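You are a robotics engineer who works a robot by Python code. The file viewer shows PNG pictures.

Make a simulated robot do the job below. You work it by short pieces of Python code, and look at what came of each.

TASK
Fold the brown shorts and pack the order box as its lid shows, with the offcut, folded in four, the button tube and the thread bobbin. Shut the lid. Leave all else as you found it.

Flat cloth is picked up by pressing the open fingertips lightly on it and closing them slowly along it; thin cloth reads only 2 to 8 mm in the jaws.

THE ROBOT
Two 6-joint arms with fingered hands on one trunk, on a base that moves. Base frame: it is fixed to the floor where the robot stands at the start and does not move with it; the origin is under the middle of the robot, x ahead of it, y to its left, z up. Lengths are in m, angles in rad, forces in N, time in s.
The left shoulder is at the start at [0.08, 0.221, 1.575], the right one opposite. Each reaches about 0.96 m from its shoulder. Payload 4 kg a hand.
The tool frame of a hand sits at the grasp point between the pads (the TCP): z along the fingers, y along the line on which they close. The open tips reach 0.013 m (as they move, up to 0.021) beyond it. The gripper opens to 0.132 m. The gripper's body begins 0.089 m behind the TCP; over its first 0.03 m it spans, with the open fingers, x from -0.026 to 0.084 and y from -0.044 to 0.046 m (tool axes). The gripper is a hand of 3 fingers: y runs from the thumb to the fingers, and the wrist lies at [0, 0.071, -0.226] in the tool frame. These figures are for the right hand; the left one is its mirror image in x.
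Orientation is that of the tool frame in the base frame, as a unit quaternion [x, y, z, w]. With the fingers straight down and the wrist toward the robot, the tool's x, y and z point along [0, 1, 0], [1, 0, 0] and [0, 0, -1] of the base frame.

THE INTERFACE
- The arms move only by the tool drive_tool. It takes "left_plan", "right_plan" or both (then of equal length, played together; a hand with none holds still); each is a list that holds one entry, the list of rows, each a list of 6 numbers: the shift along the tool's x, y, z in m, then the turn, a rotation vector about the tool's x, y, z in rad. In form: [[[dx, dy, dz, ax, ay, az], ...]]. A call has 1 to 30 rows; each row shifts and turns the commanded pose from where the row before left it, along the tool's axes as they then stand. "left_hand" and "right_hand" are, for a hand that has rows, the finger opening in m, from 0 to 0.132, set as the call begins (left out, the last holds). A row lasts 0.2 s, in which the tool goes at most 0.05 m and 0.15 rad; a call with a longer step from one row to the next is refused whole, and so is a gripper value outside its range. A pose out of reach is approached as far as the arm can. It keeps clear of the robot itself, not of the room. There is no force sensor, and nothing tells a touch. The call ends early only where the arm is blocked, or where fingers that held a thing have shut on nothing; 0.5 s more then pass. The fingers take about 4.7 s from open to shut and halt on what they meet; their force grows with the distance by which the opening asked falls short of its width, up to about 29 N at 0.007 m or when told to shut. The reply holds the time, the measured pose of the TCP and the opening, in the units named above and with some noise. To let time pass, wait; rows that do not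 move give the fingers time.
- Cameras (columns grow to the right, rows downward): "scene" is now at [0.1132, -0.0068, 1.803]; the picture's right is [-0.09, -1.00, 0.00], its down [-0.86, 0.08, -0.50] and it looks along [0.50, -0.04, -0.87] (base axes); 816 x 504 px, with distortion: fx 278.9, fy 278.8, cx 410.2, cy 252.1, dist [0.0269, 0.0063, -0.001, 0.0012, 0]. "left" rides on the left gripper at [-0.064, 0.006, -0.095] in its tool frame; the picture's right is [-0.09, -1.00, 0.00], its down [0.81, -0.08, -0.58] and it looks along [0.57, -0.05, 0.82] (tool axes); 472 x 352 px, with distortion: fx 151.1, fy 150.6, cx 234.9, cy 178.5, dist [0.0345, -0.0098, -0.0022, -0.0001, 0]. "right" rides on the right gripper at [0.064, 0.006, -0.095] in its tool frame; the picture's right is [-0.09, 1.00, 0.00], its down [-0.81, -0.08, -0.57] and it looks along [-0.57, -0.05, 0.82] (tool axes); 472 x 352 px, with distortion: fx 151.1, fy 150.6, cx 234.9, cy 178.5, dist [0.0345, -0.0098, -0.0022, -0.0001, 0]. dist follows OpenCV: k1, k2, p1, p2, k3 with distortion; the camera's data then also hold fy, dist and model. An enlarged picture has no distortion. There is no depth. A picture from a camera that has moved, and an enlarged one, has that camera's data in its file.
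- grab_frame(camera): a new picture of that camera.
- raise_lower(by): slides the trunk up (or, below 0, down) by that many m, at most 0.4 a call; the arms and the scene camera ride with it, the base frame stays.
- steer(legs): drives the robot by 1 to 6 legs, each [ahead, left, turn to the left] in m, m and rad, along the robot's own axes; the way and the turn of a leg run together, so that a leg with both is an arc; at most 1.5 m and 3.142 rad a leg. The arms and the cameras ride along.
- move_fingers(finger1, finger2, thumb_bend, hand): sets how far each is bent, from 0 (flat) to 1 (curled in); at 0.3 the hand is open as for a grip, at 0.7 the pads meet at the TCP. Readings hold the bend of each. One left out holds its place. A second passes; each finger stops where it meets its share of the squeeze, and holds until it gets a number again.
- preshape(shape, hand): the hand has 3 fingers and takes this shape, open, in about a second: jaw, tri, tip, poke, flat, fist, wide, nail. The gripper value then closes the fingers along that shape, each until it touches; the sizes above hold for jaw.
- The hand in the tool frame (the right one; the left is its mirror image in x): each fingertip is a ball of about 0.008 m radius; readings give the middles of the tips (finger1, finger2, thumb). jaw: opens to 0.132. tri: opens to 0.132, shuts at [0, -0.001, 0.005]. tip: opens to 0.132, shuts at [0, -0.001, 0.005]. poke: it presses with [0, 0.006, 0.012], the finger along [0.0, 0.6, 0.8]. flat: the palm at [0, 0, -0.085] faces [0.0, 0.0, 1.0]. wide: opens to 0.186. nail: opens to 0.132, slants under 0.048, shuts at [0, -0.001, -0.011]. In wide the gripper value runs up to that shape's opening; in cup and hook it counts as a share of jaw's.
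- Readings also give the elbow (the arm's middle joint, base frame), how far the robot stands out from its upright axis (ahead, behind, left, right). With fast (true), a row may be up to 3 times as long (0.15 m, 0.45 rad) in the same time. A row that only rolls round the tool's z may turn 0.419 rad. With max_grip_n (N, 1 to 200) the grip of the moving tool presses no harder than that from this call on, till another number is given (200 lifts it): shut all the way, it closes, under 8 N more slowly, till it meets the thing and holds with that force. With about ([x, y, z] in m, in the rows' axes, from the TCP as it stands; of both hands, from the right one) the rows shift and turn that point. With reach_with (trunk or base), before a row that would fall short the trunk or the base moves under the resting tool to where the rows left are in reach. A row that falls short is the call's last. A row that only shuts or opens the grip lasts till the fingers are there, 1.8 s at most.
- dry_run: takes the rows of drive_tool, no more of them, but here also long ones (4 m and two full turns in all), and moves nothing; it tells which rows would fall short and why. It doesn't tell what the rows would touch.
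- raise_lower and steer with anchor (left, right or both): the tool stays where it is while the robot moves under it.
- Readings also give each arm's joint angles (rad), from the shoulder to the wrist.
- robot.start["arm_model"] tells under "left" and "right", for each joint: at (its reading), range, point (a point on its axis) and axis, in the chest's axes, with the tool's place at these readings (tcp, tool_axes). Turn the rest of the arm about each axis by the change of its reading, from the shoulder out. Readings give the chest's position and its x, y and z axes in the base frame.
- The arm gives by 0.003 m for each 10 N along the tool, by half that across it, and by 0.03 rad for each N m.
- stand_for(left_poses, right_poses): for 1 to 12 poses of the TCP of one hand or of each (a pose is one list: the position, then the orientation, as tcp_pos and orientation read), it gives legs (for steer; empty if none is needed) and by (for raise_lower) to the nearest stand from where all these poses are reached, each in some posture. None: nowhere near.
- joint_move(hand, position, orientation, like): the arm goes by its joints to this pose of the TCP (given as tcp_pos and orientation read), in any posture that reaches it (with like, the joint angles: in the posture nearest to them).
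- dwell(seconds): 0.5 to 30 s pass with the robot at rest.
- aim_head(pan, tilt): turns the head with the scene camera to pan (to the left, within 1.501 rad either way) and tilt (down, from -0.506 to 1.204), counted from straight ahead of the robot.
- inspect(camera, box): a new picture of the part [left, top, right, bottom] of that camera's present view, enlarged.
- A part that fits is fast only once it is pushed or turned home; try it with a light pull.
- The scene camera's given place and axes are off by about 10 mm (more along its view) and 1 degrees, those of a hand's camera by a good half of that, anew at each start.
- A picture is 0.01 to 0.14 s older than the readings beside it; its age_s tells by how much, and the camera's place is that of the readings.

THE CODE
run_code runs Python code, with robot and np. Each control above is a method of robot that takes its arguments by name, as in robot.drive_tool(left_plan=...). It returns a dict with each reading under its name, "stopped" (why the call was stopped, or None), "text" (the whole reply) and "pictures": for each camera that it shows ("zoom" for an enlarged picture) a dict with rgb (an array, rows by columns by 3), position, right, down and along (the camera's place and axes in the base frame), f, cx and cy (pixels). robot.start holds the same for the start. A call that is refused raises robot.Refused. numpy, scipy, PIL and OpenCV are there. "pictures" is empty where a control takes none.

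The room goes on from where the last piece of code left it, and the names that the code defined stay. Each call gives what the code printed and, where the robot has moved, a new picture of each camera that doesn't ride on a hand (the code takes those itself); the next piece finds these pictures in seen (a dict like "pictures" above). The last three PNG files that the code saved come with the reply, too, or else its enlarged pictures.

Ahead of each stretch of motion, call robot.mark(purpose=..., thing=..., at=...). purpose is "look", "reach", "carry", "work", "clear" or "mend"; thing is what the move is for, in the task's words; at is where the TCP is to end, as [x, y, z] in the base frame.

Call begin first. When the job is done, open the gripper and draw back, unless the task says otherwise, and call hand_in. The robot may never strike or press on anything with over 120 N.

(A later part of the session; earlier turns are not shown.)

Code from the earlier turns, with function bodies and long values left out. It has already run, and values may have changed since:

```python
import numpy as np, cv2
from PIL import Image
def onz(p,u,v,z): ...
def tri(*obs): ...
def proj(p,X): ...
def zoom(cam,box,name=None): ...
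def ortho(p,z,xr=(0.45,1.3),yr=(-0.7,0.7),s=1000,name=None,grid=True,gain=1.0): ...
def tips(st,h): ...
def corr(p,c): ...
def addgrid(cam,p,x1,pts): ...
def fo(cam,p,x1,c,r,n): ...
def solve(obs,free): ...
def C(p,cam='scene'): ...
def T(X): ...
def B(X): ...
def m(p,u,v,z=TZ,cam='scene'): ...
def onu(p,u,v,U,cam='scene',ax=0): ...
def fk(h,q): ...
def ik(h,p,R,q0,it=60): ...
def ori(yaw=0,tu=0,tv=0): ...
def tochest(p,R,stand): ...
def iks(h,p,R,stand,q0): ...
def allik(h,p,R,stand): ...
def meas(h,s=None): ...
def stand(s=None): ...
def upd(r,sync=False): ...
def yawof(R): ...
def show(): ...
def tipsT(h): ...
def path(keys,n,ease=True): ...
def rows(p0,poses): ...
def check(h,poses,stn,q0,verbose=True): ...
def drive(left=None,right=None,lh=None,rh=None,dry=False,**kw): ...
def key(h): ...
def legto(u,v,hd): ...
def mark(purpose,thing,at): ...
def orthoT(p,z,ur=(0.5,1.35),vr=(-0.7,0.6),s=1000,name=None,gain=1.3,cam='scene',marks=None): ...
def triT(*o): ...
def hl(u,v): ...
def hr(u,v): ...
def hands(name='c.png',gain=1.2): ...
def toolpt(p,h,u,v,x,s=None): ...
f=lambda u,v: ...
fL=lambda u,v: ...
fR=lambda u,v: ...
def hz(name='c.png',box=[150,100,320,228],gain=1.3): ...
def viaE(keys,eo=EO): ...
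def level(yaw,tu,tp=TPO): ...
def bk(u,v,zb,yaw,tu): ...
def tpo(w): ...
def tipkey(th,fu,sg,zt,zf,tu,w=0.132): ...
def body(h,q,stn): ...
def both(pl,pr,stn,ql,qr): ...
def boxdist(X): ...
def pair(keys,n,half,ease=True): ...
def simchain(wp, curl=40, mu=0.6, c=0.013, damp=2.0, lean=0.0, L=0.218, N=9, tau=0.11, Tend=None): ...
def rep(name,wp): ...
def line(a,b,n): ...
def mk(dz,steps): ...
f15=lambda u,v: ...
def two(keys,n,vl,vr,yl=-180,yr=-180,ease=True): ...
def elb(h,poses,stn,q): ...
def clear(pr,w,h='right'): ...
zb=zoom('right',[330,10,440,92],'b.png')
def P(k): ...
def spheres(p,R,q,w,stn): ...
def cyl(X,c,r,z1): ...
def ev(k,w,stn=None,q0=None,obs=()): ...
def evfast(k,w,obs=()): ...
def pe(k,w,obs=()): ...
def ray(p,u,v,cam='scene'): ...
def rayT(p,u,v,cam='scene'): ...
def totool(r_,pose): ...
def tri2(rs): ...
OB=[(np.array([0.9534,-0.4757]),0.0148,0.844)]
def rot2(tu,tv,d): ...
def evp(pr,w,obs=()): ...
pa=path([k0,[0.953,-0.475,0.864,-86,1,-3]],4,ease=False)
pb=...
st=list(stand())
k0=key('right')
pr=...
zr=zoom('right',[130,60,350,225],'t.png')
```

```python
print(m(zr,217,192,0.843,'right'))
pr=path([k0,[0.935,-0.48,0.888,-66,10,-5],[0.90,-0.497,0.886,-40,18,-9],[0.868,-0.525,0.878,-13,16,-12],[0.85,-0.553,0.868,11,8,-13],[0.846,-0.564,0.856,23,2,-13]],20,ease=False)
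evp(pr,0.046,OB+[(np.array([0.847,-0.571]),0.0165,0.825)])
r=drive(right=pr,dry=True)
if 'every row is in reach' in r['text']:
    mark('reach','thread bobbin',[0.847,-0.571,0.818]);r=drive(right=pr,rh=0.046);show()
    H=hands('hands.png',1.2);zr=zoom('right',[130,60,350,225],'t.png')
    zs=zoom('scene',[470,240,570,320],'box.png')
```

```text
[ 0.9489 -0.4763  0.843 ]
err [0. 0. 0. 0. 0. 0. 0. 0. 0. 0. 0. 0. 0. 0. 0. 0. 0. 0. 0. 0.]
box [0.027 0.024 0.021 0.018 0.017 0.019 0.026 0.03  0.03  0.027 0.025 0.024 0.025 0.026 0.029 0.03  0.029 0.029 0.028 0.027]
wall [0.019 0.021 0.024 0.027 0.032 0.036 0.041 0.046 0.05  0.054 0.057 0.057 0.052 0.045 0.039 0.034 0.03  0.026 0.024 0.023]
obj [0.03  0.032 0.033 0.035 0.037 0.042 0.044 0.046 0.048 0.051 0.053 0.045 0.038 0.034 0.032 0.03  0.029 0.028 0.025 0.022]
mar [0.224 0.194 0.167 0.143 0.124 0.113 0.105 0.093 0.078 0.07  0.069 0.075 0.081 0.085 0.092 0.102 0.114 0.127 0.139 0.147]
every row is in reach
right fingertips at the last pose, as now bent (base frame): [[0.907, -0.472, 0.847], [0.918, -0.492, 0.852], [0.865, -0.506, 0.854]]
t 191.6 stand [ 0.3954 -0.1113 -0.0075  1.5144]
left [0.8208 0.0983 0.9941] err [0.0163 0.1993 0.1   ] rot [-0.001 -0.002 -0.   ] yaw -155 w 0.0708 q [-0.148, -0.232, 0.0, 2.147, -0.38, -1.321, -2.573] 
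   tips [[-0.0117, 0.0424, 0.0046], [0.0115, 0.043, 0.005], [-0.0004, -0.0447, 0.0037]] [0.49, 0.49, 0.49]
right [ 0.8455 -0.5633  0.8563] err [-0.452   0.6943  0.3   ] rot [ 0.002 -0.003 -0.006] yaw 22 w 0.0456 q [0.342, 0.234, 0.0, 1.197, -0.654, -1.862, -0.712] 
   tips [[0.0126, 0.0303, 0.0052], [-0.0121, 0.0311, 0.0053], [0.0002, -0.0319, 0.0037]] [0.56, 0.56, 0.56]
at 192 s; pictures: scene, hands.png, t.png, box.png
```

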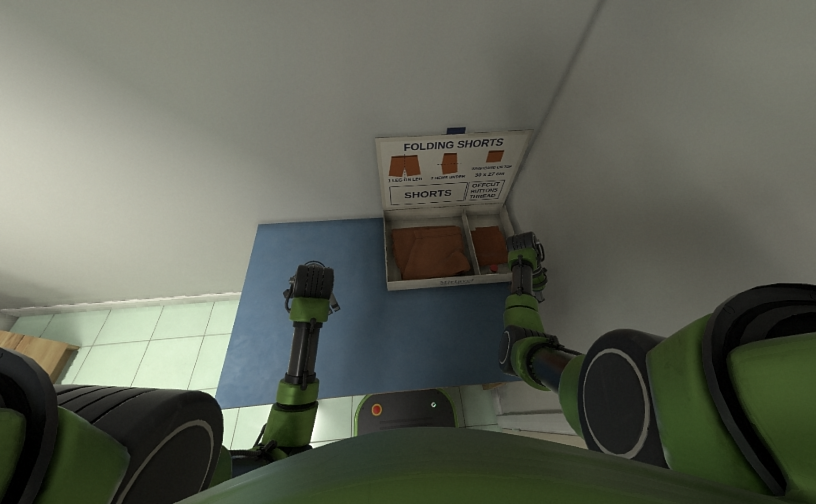

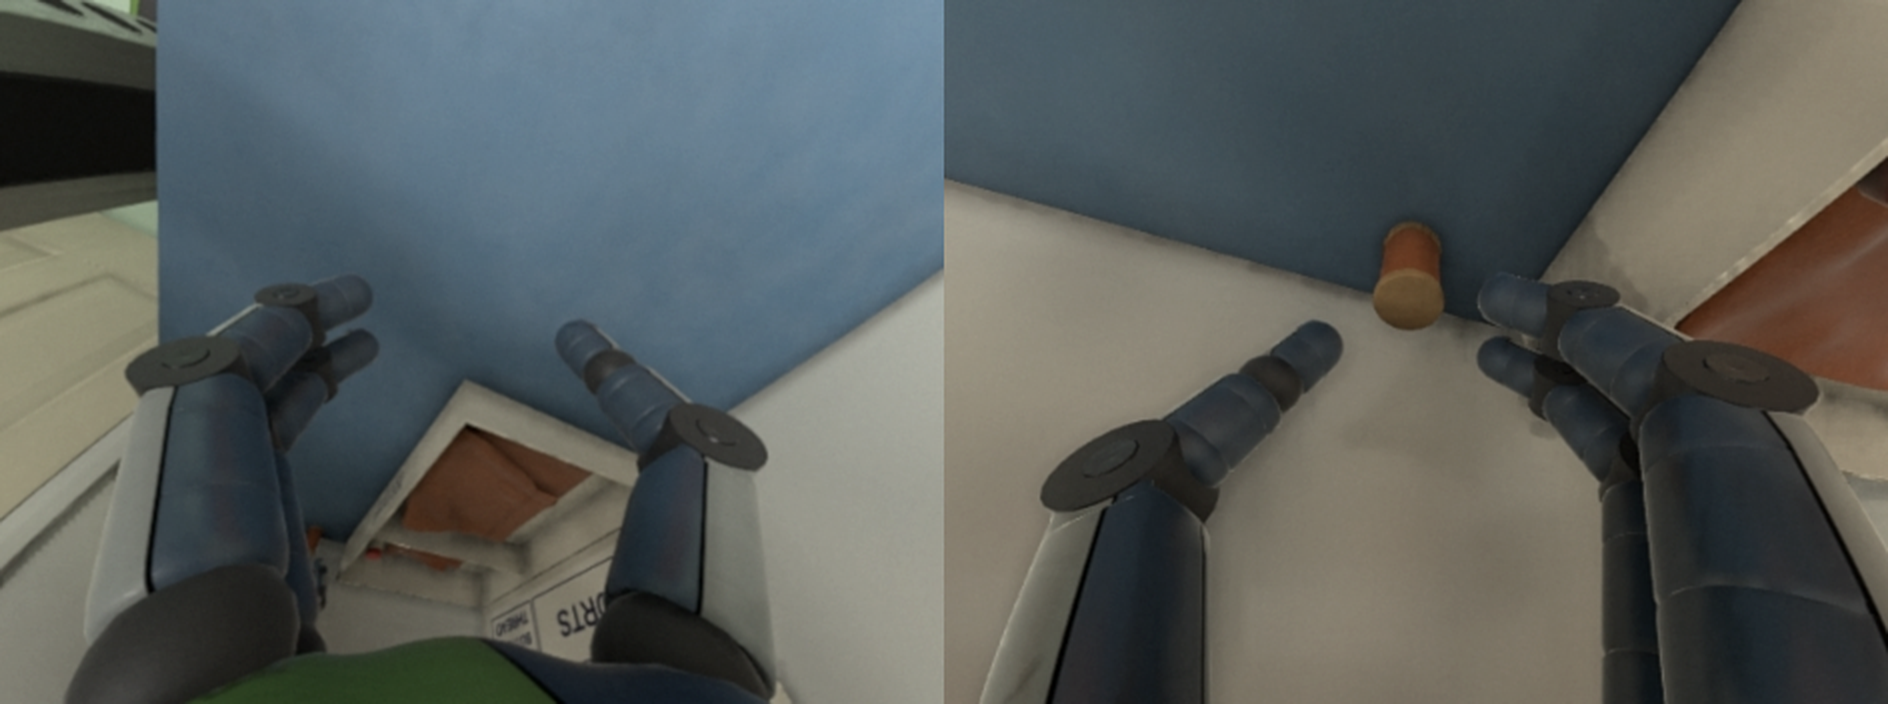

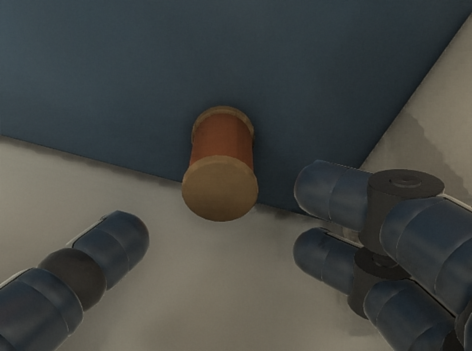

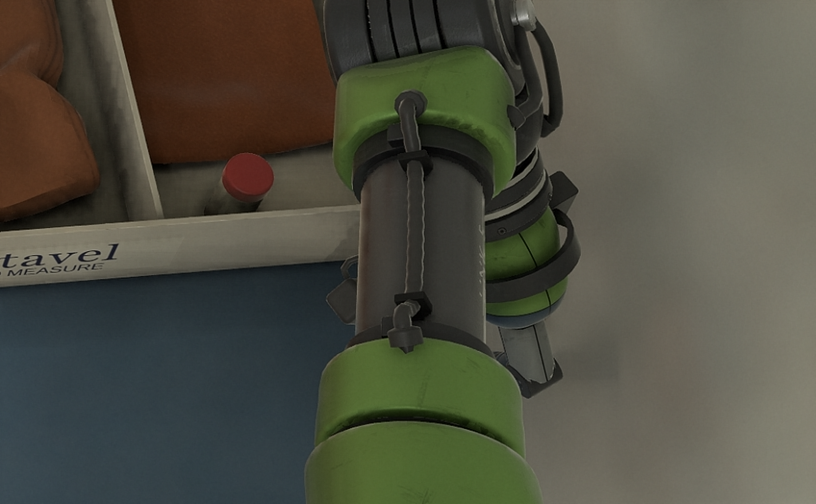

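```python
print(triT((zr,'right',220,191),(zb,'right',297,165)))
for zz in(0.822,0.826,0.83):print(m(zr,220,191,zz,'right'),m(zr,181,190,zz,'right'),m(zr,259,190,zz,'right'))
print('base',m(zr,192,132,0.782,'right'),m(zr,255,132,0.782,'right'),m(zr,223,106,0.781,'right'))
print('table edge',m(zr,0,135,0.78,'right'),m(zr,290,209,0.78,'right'))
print('box foot',m(zr,362,165,0.78,'right'),m(zr,470,12,0.78,'right'))
print('rim',m(H['right'],*fR(1668,322),0.853,'right'),m(H['right'],*fR(1886,140),0.853,'right'))
```

```text
(array([ 0.8467, -0.571 ,  0.8245]), array([0.6, 0.6]))
[ 0.8474 -0.5722  0.822 ] [ 0.8326 -0.5767  0.822 ] [ 0.8618 -0.5669  0.822 ]
[ 0.8466 -0.5692  0.826 ] [ 0.8324 -0.5735  0.826 ] [ 0.8605 -0.5641  0.826 ]
[ 0.8459 -0.5662  0.83  ] [ 0.8322 -0.5703  0.83  ] [ 0.8592 -0.5612  0.83  ]
base [ 0.8324 -0.5736  0.782 ] [ 0.8605 -0.5643  0.782 ] [ 0.8428 -0.5577  0.781 ]
table edge [ 0.7433 -0.6057  0.78  ] [ 0.8977 -0.6035  0.78  ]
box foot [ 0.9193 -0.565   0.78  ] [ 0.9179 -0.4977  0.78  ]
rim [ 0.9183 -0.5313  0.853 ] [ 0.9167 -0.4835  0.853 ]
at 192 s; pictures: none, as the robot has not moved
```

```python
kg=[0.8467,-0.5698,0.8175,24,0,-12]
pr=path([key('right'),[0.8465,-0.5692,0.838,24,1,-12.5],kg],6)
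evp(pr,0.043,[(np.array([0.8467,-0.5705]),0.015,0.825)])
r=drive(right=pr,rh=0.043)
r=drive(right=[P(kg)],rh=0.0,max_grip_n=10)
show();zr=zoom('right',[130,60,350,225],'t.png');print(tipsT('right'))
```

```text
err [0. 0. 0. 0. 0. 0.]
box [0.026 0.023 0.019 0.016 0.012 0.01 ]
wall [0.021 0.018 0.017 0.016 0.015 0.015]
obj [0.018 0.013 0.009 0.008 0.007 0.007]
mar [0.161 0.18  0.2   0.22  0.238 0.252]
t 195.5 stand [ 0.3954 -0.1113 -0.0075  1.5144]
left [0.8206 0.0983 0.9942] err [-0.1831  0.2156  0.2   ] rot [-0.001 -0.002 -0.   ] yaw -155 w 0.0708 q [-0.148, -0.232, 0.0, 2.147, -0.38, -1.321, -2.573] 
   tips [[-0.0117, 0.0424, 0.0046], [0.0115, 0.043, 0.005], [-0.0004, -0.0447, 0.0037]] [0.49, 0.49, 0.49]
right [ 0.8463 -0.5691  0.8177] err [-0.42    0.7156  0.2   ] rot [ 0.005 -0.005 -0.006] yaw 23 w 0.0204 q [0.356, 0.312, 0.0, 0.965, -0.642, -1.756, -0.667] 
   tips [[0.0128, 0.0121, 0.005], [-0.0115, 0.0187, 0.0045], [-0.0003, -0.02, 0.0033]] [0.68, 0.64, 0.63]
[[ 0.8523 -0.5539  0.8095]
 [ 0.868  -0.573   0.814 ]
 [ 0.8281 -0.5779  0.8161]]
at 195 s; pictures: scene, t.png
```

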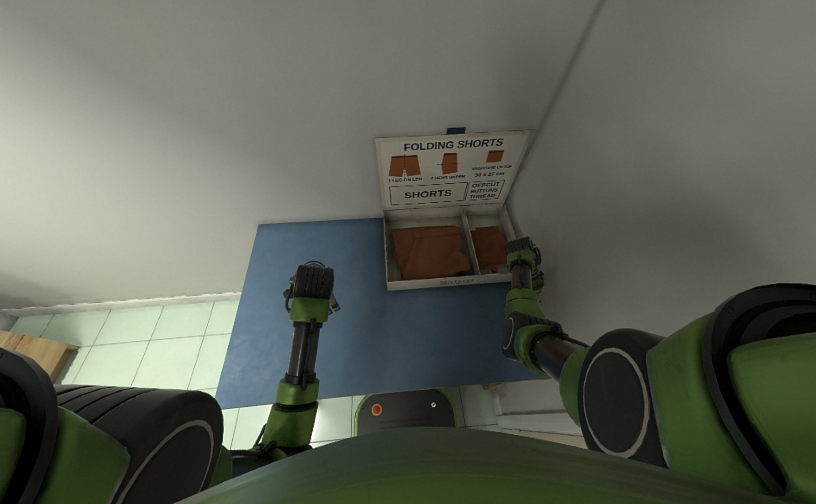

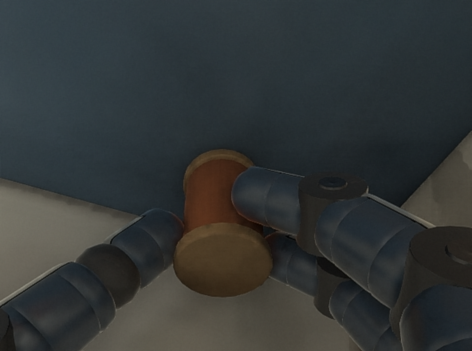

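```python
zr0=zr
OB=[(np.array([0.951,-0.476]),0.0148,0.844)]
k0=key('right')
pr=path([k0,[0.847,-0.567,0.858,26,1,-12.5],[0.864,-0.555,0.898,32,3,-13],[0.91,-0.542,0.911,40,4,-12],[0.958,-0.534,0.903,46,4.6,-11.3],[0.971,-0.532,0.866,48,4.9,-11]],20)
evp(pr,0.024,OB)
print('bob',np.round([boxdist(np.array([np.r_[p+R@[0,0,0.0375-0.015],0.021]])) for p,R in pr[3:]],3))
r=drive(right=pr,dry=True)
if 'every row is in reach' in r['text']:
    mark('carry','thread bobbin',[0.971,-0.532,0.821]);r=drive(right=pr);show()
    H=hands('hands.png',1.2);zr=zoom('right',[130,60,350,225],'t.png')
    zs=zoom('scene',[460,220,560,300],'box.png')
```

```text
err [0. 0. 0. 0. 0. 0. 0. 0. 0. 0. 0. 0. 0. 0. 0. 0. 0. 0. 0. 0.]
box [0.015 0.019 0.023 0.028 0.033 0.038 0.04  0.042 0.043 0.043 0.041 0.041 0.043 0.045 0.045 0.043 0.039 0.035 0.031 0.029]
wall [0.015 0.016 0.016 0.017 0.019 0.021 0.023 0.026 0.028 0.031 0.033 0.034 0.035 0.037 0.037 0.037 0.038 0.038 0.038 0.038]
obj [0.06  0.062 0.066 0.07  0.076 0.082 0.085 0.085 0.082 0.075 0.067 0.061 0.055 0.051 0.048 0.044 0.038 0.032 0.026 0.023]
mar [0.235 0.216 0.195 0.175 0.155 0.135 0.118 0.11  0.112 0.121 0.137 0.16  0.189 0.221 0.247 0.271 0.3   0.331 0.358 0.381]
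bob [0.025 0.036 0.046 0.042 0.037 0.032 0.024 0.017 0.015 0.016 0.021 0.026 0.027 0.028 0.029 0.029 0.029]
every row is in reach
right fingertips at the last pose, as now bent (base frame): [[1.01, -0.435, 0.858], [1.033, -0.444, 0.862], [0.999, -0.467, 0.865]]
t 200.0 stand [ 0.3954 -0.1113 -0.0075  1.5144]
left [0.8207 0.0984 0.9942] err [-0.0752  0.3071  0.2   ] rot [-0.001 -0.002 -0.   ] yaw -155 w 0.0708 q [-0.148, -0.234, 0.0, 2.149, -0.38, -1.321, -2.573] 
   tips [[-0.0117, 0.0424, 0.0046], [0.0115, 0.043, 0.005], [-0.0004, -0.0447, 0.0037]] [0.49, 0.49, 0.49]
right [ 0.9713 -0.5317  0.8658] err [ 0.3352  0.2588 -0.2   ] rot [ 0.    -0.    -0.006] yaw 47 w 0.0188 q [0.195, 0.513, 0.0, 0.798, -0.745, -1.625, -0.88] 
   tips [[0.0113, 0.0105, 0.005], [-0.0115, 0.0187, 0.0045], [0.0002, -0.0195, 0.0034]] [0.68, 0.64, 0.63]
at 200 s; pictures: scene, hands.png, t.png, box.png
```

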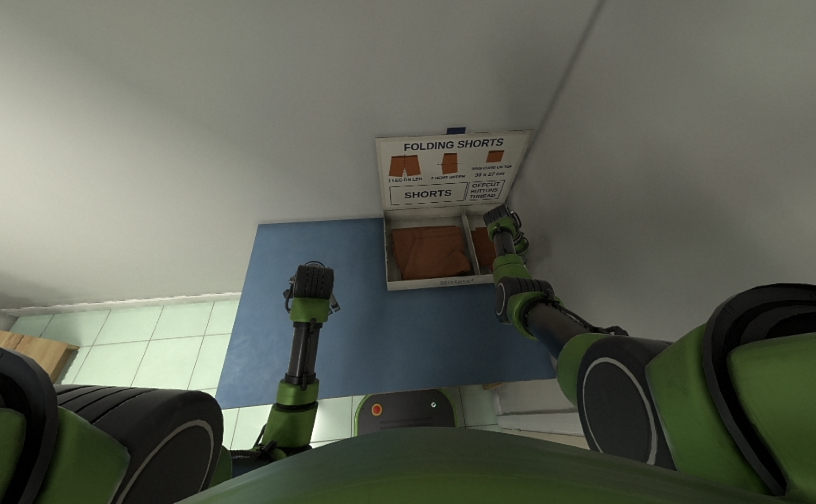

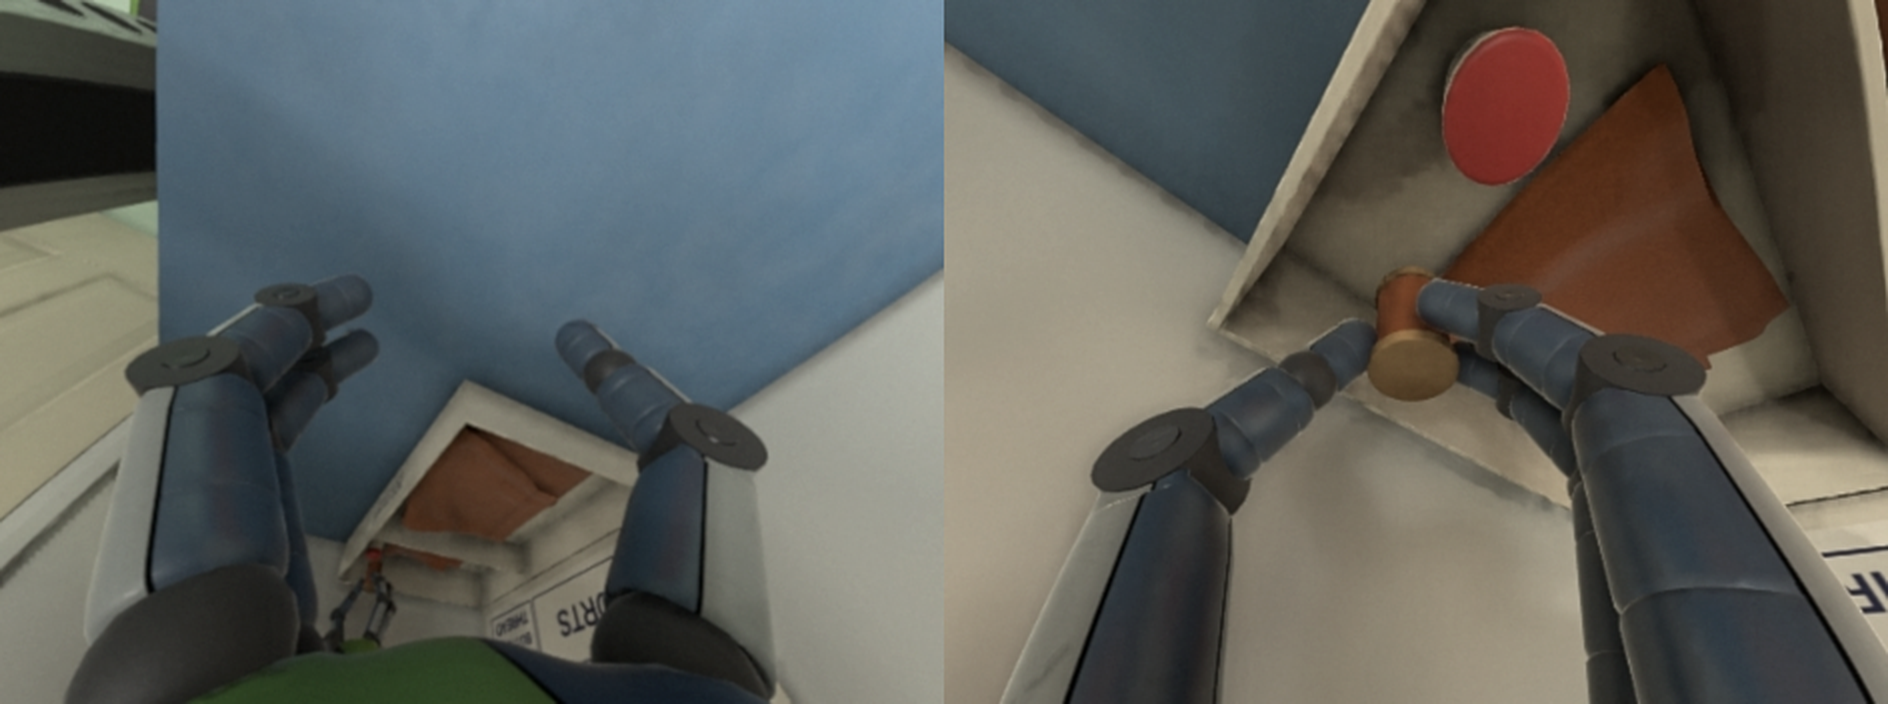

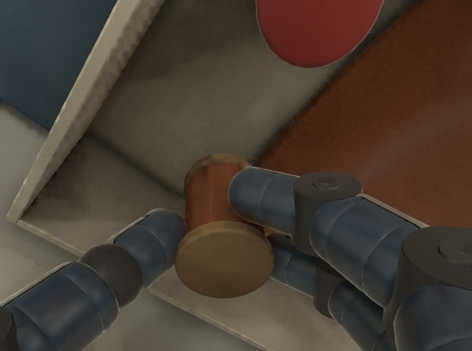

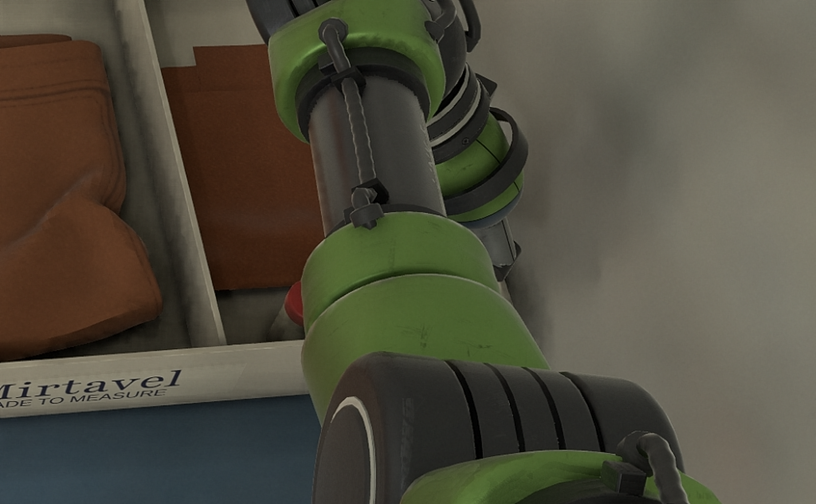

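```python
Hr=H['right']
print('tube',m(Hr,*fR(1506,106),0.845,'right'))
print('offcut',m(Hr,*fR(1447,276),0.788,'right'),m(Hr,*fR(1550,165),0.788,'right'),m(Hr,*fR(1662,66),0.788,'right'))
print('corner floor',m(zr,86,132,0.783,'right'),'rim',m(zr,15,221,0.853,'right'))
p,R=meas('right');print('bobtop',m(zr,224,264,p[2]+0.0068,'right'),'was',m(zr0,222,262,0.8245,'right'))
OB=[(m(Hr,*fR(1506,106),0.845,'right')[:2],0.0148,0.845)]
for u in(0.966,0.969,0.972):pe([u,-0.532,0.8215,49,5,-11],0.039,OB)
```

```text
tube [ 0.9492 -0.4743  0.845 ]
offcut [ 0.9974 -0.5369  0.788 ] [ 0.9901 -0.4721  0.788 ] [ 0.9911 -0.4323  0.788 ]
corner floor [ 0.9234 -0.5888  0.783 ] rim [ 0.9224 -0.5882  0.853 ]
bobtop [ 0.9763 -0.5334  0.8726] was [ 0.8489 -0.5718  0.8245]
[0.966, -0.532, 0.8215, 49, 5, -11] e 0.000 box 0.004 wall 0.036 obj 0.011 mar 0.48 [ 0.19  0.58  0.    0.51 -0.76 -1.46 -0.75]
[0.969, -0.532, 0.8215, 49, 5, -11] e 0.000 box 0.006 wall 0.036 obj 0.014 mar 0.43 [ 0.19  0.61  0.    0.47 -0.76 -1.45 -0.74]
[0.972, -0.532, 0.8215, 49, 5, -11] e 0.000 box 0.008 wall 0.036 obj 0.017 mar 0.38 [ 0.19  0.63  0.    0.42 -0.76 -1.43 -0.72]
at 200 s; pictures: none, as the robot has not moved
```

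```python
kp=[0.9685,-0.5315,0.8208,49,4.5,-11]
pr=path([key('right'),kp],6)
r=drive(right=pr,dry=True)
if 'every row is in reach' in r['text']:
    r=drive(right=pr)
    mark('clear','thread bobbin',[0.9685,-0.53,0.87])
    r=drive(right=[P(kp)],rh=0.038)
    show();zr=zoom('right',[130,60,350,225],'t.png');H=hands('hands.png',1.3);print(tipsT('right'))
```

```text
every row is in reach
right fingertips at the last pose, as now bent (base frame): [[1.006, -0.436, 0.813], [1.03, -0.443, 0.817], [0.997, -0.466, 0.82]]
t 203.8 stand [ 0.3954 -0.1113 -0.0075  1.5144]
left [0.8205 0.0984 0.9942] err [-0.2746  0.3234  0.2   ] rot [-0.001 -0.002  0.003] yaw -155 w 0.0708 q [-0.148, -0.234, 0.0, 2.149, -0.38, -1.321, -2.573] 
   tips [[-0.0117, 0.0424, 0.0046], [0.0115, 0.043, 0.005], [-0.0004, -0.0447, 0.0037]] [0.49, 0.49, 0.49]
right [ 0.9687 -0.5316  0.8215] err [ 0.2357 -0.1292  0.7   ] rot [ 0.003  0.001 -0.006] yaw 48 w 0.0388 q [0.195, 0.654, 0.0, 0.396, -0.759, -1.433, -0.721] 
   tips [[0.0124, 0.0271, 0.0046], [-0.0117, 0.0273, 0.0047], [0.0004, -0.028, 0.0038]] [0.58, 0.58, 0.58]
[[ 0.9779 -0.5044  0.8123]
 [ 0.9959 -0.5198  0.8165]
 [ 0.9501 -0.5529  0.8203]]
at 204 s; pictures: scene, t.png, hands.png
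```

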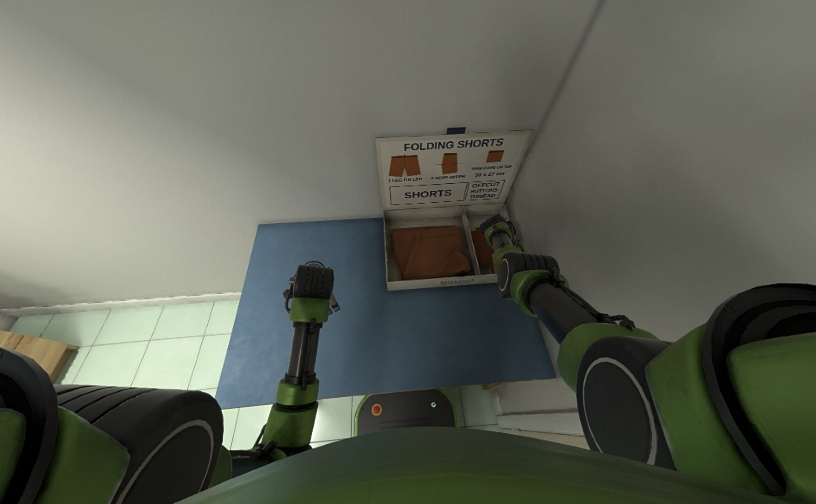

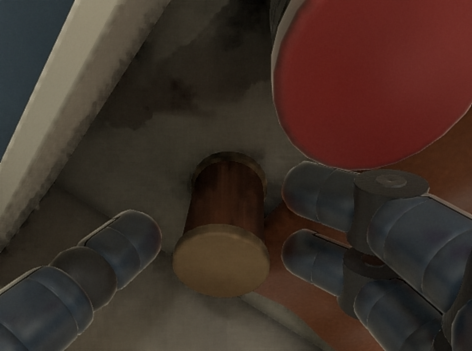

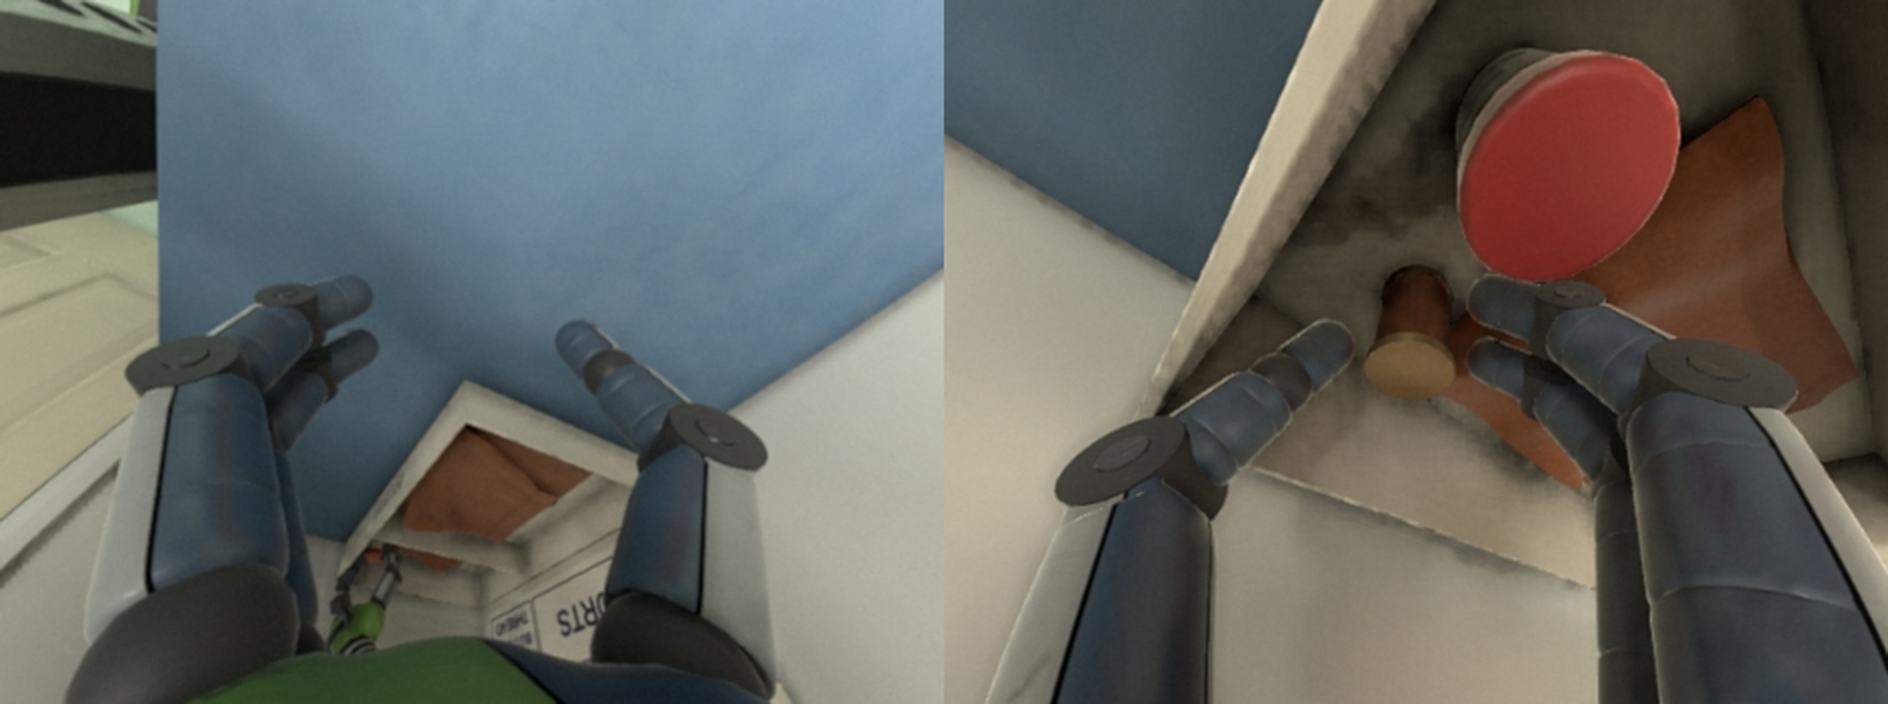

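```python
zl2=zoom('scene',[428,110,488,147],'tab.png')
zh=zoom('scene',[370,120,540,225],'lid.png')
HG=np.array([1.25,0.855])
def lidpose(th,yaw,tu,r=0.343,v=-0.329,n=-0.001):
    a=np.radians(th);er=np.array([-np.cos(a),0,np.sin(a)]);en=np.array([np.sin(a),0,np.cos(a)])
    c=np.array([HG[0],v,HG[1]])+r*er+n*en;R=ori(yaw,tu,0)
    return c-R@[-0.006 if yaw<0 else 0.006,0,0.0045],R
for yaw in(-81,81,99):
    R=ori(yaw,90,0);print(yaw,(tpo(0.06)@R.T).round(3).tolist())
for yaw in(-81,81):
    for th,tu in((94,88),(70,85),(45,78),(20,70),(0,62)):
        print(yaw,th,[q.round(2).tolist() for q in allik('right',*lidpose(th,yaw,tu),stand())])
```

```text
-81 [[0.005, -0.036, 0.018], [0.005, -0.039, -0.006], [0.004, 0.039, -0.006]]
81 [[0.005, 0.039, -0.006], [0.005, 0.036, 0.018], [0.004, -0.039, -0.006]]
99 [[0.005, 0.036, -0.018], [0.005, 0.039, 0.006], [0.004, -0.039, 0.006]]
-81 94 [[0.11, 0.54, 0.0, 1.15, -1.86, 0.85, -2.95], [0.11, 0.54, 0.0, 1.15, 1.28, -0.85, 0.2]]
-81 70 [[0.14, 0.15, 0.0, 1.71, -2.01, 0.96, -2.71], [0.14, 0.15, 0.0, 1.71, 1.13, -0.96, 0.44]]
-81 45 [[0.2, -0.18, 0.0, 1.92, -2.0, 1.02, -2.74], [0.2, -0.18, 0.0, 1.92, 1.14, -1.02, 0.4]]
-81 20 [[0.26, -0.33, 0.0, 1.77, -1.92, 1.0, -2.95], [0.26, -0.33, 0.0, 1.77, 1.22, -1.0, 0.19]]
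-81 0 [[0.26, -0.26, 0.0, 1.43, 1.26, -0.96, 0.05]]
81 94 [[-0.14, 0.55, 0.0, 1.15, -1.28, -0.86, -0.19], [-0.14, 0.55, 0.0, 1.15, 1.86, 0.86, 2.95]]
81 70 [[-0.18, 0.15, 0.0, 1.71, -1.14, -0.98, -0.43], [-0.18, 0.15, 0.0, 1.71, 2.0, 0.98, 2.72]]
81 45 [[-0.24, -0.17, 0.0, 1.91, -1.15, -1.04, -0.39], [-0.24, -0.17, 0.0, 1.91, 1.99, 1.04, 2.75]]
81 20 [[-0.3, -0.33, 0.0, 1.76, -1.22, -1.03, -0.18], [-0.3, -0.33, 0.0, 1.76, 1.92, 1.03, 2.96]]
81 0 [[-0.31, -0.25, 0.0, 1.43, -1.25, -0.99, -0.04]]
at 204 s; pictures: tab.png, lid.png
```

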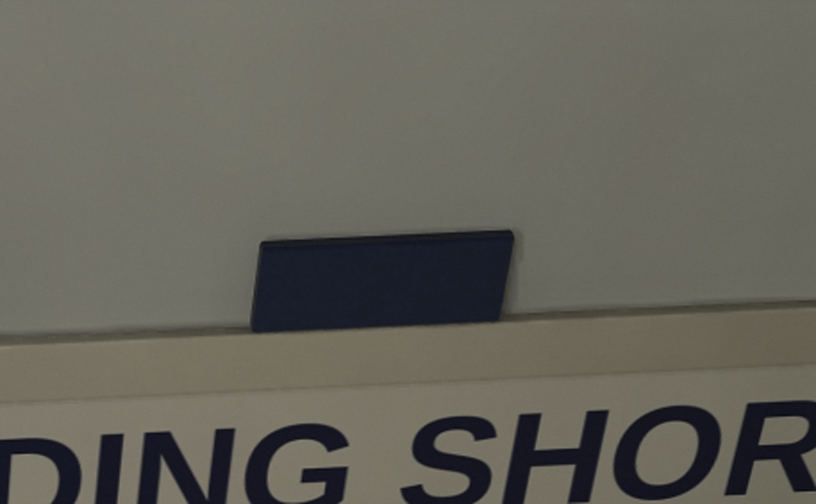

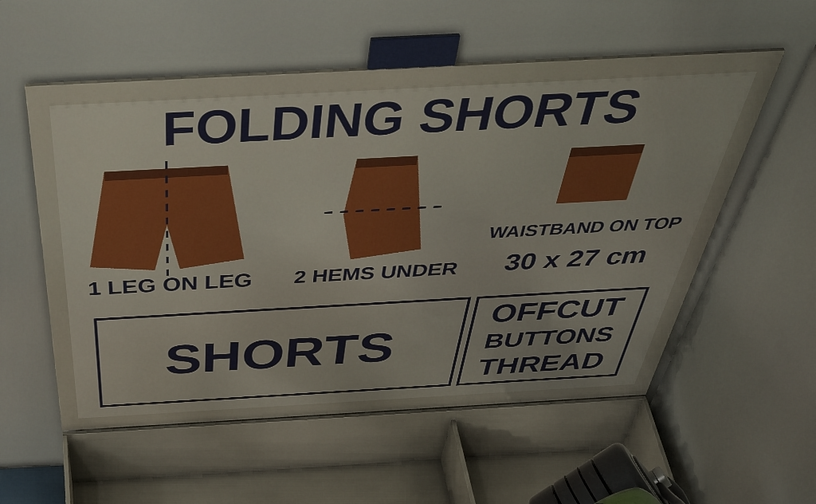

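```python
k0=key('right')
pr=path([k0,[0.9688,-0.531,0.85,49,5,-11],[0.975,-0.522,0.885,52,9,-10],[0.995,-0.50,0.93,57,18,-8]],9)
evp(pr,0.039,OB+[(np.array([0.972,-0.533]),0.015,0.829)])
r=drive(right=pr,dry=True)
if 'every row is in reach' in r['text']:
    r=drive(right=pr);show();H=hands('hands.png',1.3)
    zs=zoom('scene',[380,195,545,297],'box.png')
```

```text
err [0. 0. 0. 0. 0. 0. 0. 0. 0.]
box [0.007 0.011 0.015 0.021 0.03  0.042 0.058 0.073 0.085]
wall [0.036 0.036 0.037 0.038 0.04  0.044 0.049 0.055 0.06 ]
obj [0.005 0.005 0.009 0.019 0.024 0.036 0.051 0.066 0.079]
mar [0.48  0.489 0.446 0.409 0.388 0.376 0.377 0.386 0.398]
every row is in reach
right fingertips at the last pose, as now bent (base frame): [[1.037, -0.388, 0.923], [1.057, -0.399, 0.931], [1.021, -0.442, 0.925]]
t 206.6 stand [ 0.3954 -0.1113 -0.0075  1.5144]
left [0.8206 0.0985 0.9942] err [-0.1668  0.415   0.2   ] rot [-0.001 -0.002 -0.   ] yaw -155 w 0.0708 q [-0.148, -0.234, 0.0, 2.149, -0.38, -1.321, -2.573] 
   tips [[-0.0117, 0.0424, 0.0046], [0.0115, 0.043, 0.005], [-0.0004, -0.0447, 0.0037]] [0.49, 0.49, 0.49]
right [ 0.9943 -0.4993  0.9308] err [-0.7476  0.7008  0.8   ] rot [ 0.002  0.002 -0.004] yaw 57 w 0.0388 q [0.155, 0.319, 0.0, 1.299, -0.714, -1.614, -1.063] 
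   tips [[0.0124, 0.0271, 0.0046], [-0.0117, 0.0273, 0.0047], [0.0004, -0.028, 0.0038]] [0.58, 0.58, 0.58]
at 207 s; pictures: scene, hands.png, box.png
```

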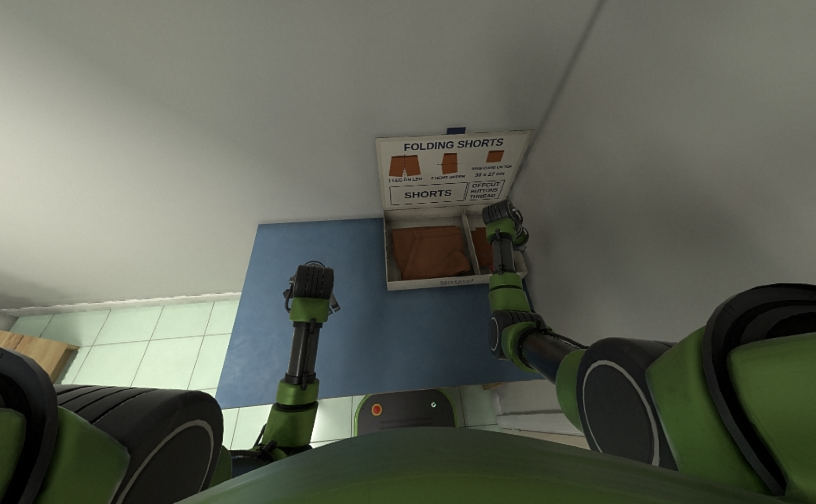

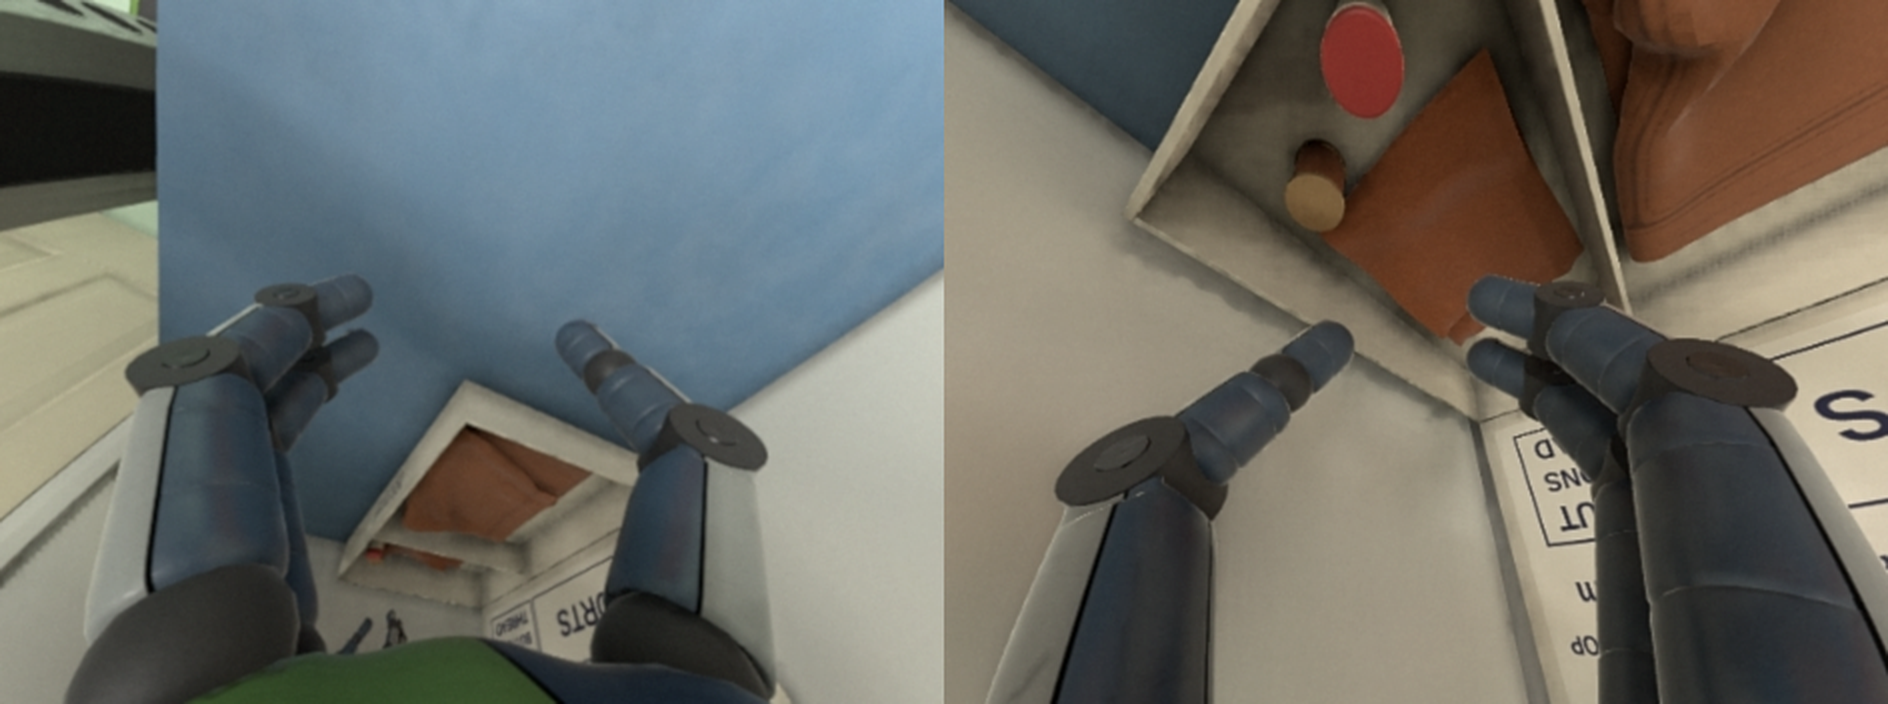

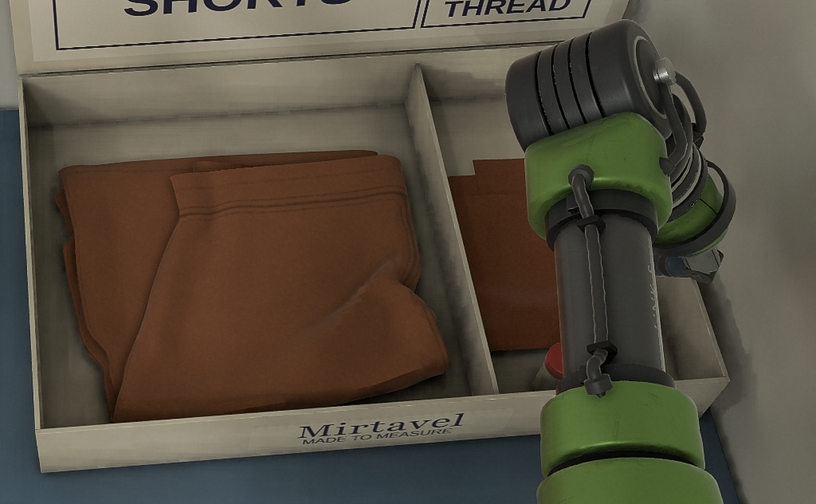

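```python
za=zoom('scene',[385,215,485,290]);
a=orthoT(za,0.80,(0.9,1.26),(-0.44,-0.05),2400,'o.png',1.6,'scene')
zb2=zoom('right',[300,0,472,150]);Image.fromarray(np.clip(zb2['rgb']*1.5,0,255).astype(np.uint8)).resize((zb2['rgb'].shape[1]*2,zb2['rgb'].shape[0]*2),Image.LANCZOS).save('a.png')
zc=zoom('left',[165,180,335,310]);Image.fromarray(np.clip(zc['rgb']*1.5,0,255).astype(np.uint8)).resize((zc['rgb'].shape[1]*2,zc['rgb'].shape[0]*2),Image.LANCZOS).save('b.png')
```

```text
at 207 s; pictures: o.png, a.png, b.png
```

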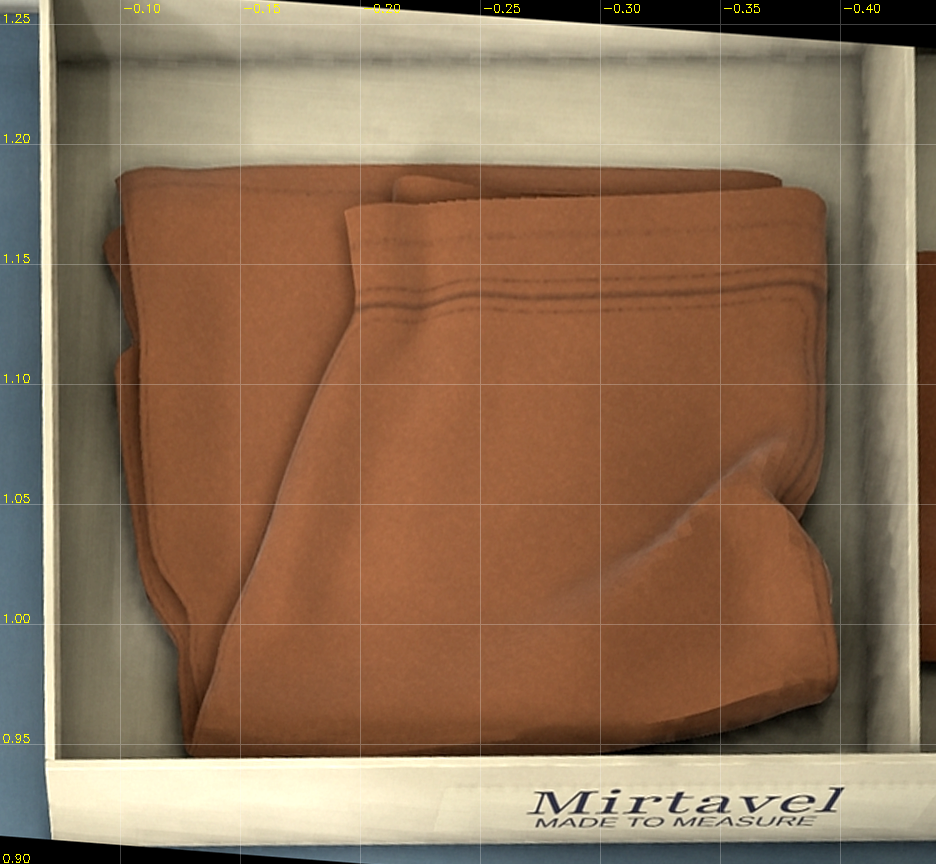

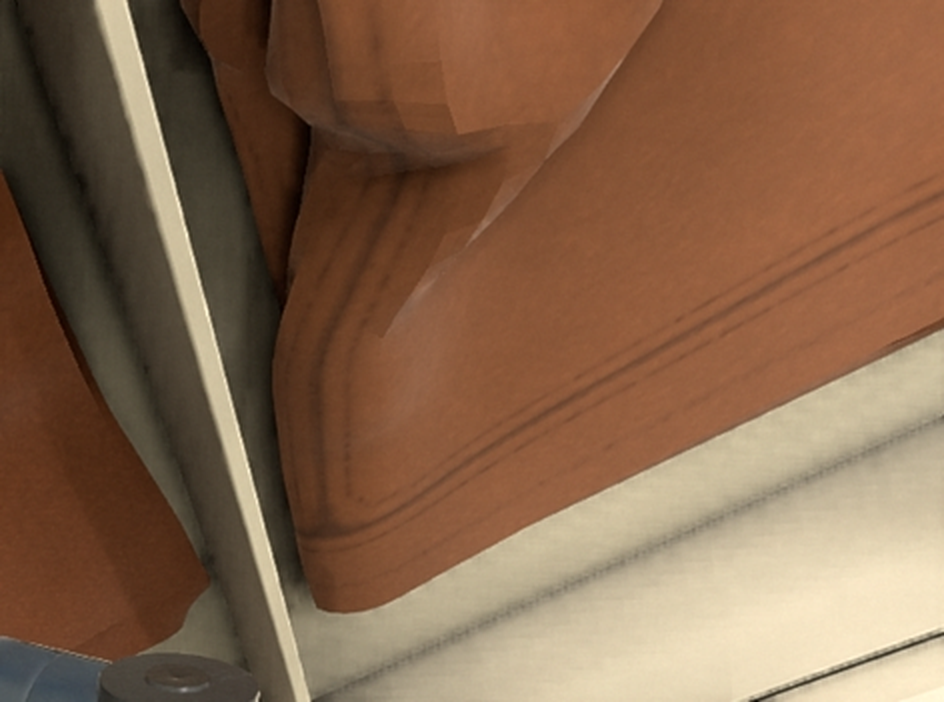

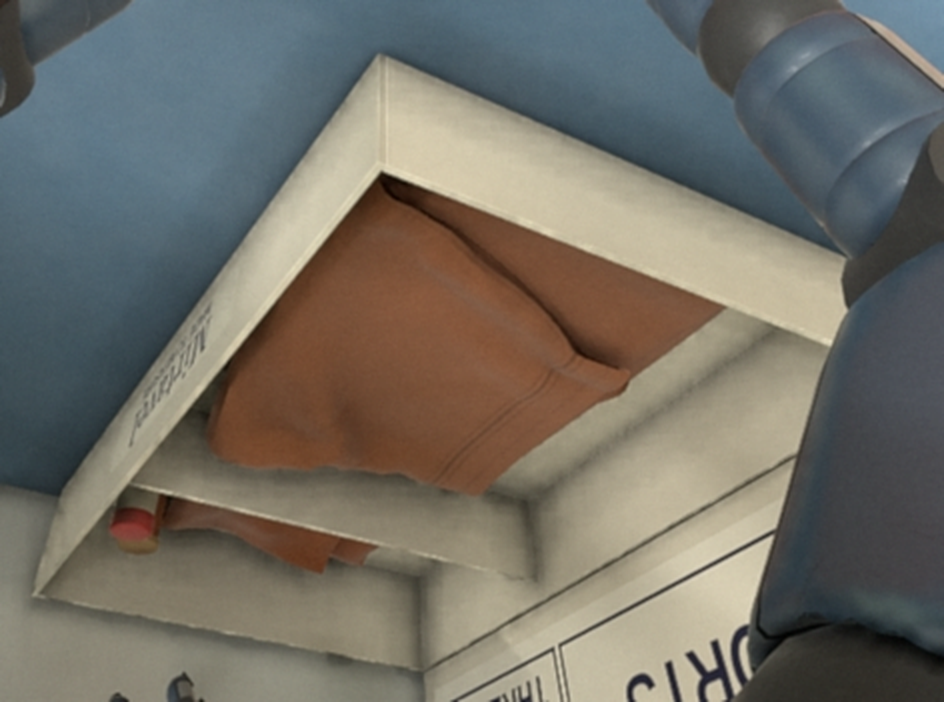

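```python
k0=key('right')
pr=path([k0,[1.06,-0.43,1.04,66,42,-4],[1.15,-0.36,1.15,76,70,-1],[1.228,-0.329,1.203,81,88,0]],18)
evp(pr,0.08)
r=drive(right=pr,dry=True)
if 'every row is in reach' in r['text']:
    mark('reach','lid',[1.266,-0.329,1.203]);r=drive(right=pr,rh=0.082);show();H=hands('hands.png',1.2)
    zr=zoom('right',[130,80,350,245],'t.png')
    zl3=zoom('scene',[420,108,500,158],'tab.png')
```

```text
err [0. 0. 0. 0. 0. 0. 0. 0. 0. 0. 0. 0. 0. 0. 0. 0. 0. 0.]
box [0.087 0.099 0.115 0.133 0.153 0.167 0.159 0.145 0.128 0.112 0.096 0.081 0.067 0.055 0.046 0.035 0.027 0.02 ]
wall [0.061 0.069 0.077 0.087 0.098 0.11  0.123 0.137 0.145 0.129 0.113 0.098 0.084 0.071 0.06  0.05  0.042 0.035]
obj [1. 1. 1. 1. 1. 1. 1. 1. 1. 1. 1. 1. 1. 1. 1. 1. 1. 1.]
mar [0.402 0.411 0.425 0.447 0.476 0.515 0.565 0.628 0.701 0.779 0.851 0.914 0.967 1.012 1.049 1.077 1.098 1.114]
every row is in reach
right fingertips at the last pose, as now bent (base frame): [[1.254, -0.2, 1.196], [1.255, -0.204, 1.22], [1.258, -0.256, 1.199]]
t 211.4 stand [ 0.3954 -0.1113 -0.0075  1.5144]
left [0.8207 0.0989 0.994 ] err [-0.1342  0.8136  0.    ] rot [-0.001 -0.002  0.003] yaw -155 w 0.0708 q [-0.148, -0.234, 0.0, 2.149, -0.38, -1.321, -2.573] 
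   tips [[-0.0117, 0.0424, 0.0046], [0.0115, 0.043, 0.005], [-0.0004, -0.0447, 0.0037]] [0.49, 0.49, 0.49]
right [ 1.2293 -0.3304  1.2035] err [ 1.2848 -1.3724  0.5   ] rot [ 0.002  0.002 -0.006] yaw 89 w 0.0812 q [-0.138, 0.438, 0.0, 1.34, -1.227, -0.895, -0.279] 
   tips [[0.0118, 0.0491, 0.0047], [-0.0122, 0.0495, 0.0043], [-0.0001, -0.0492, 0.0035]] [0.45, 0.45, 0.45]
at 211 s; pictures: scene, hands.png, t.png, tab.png
```

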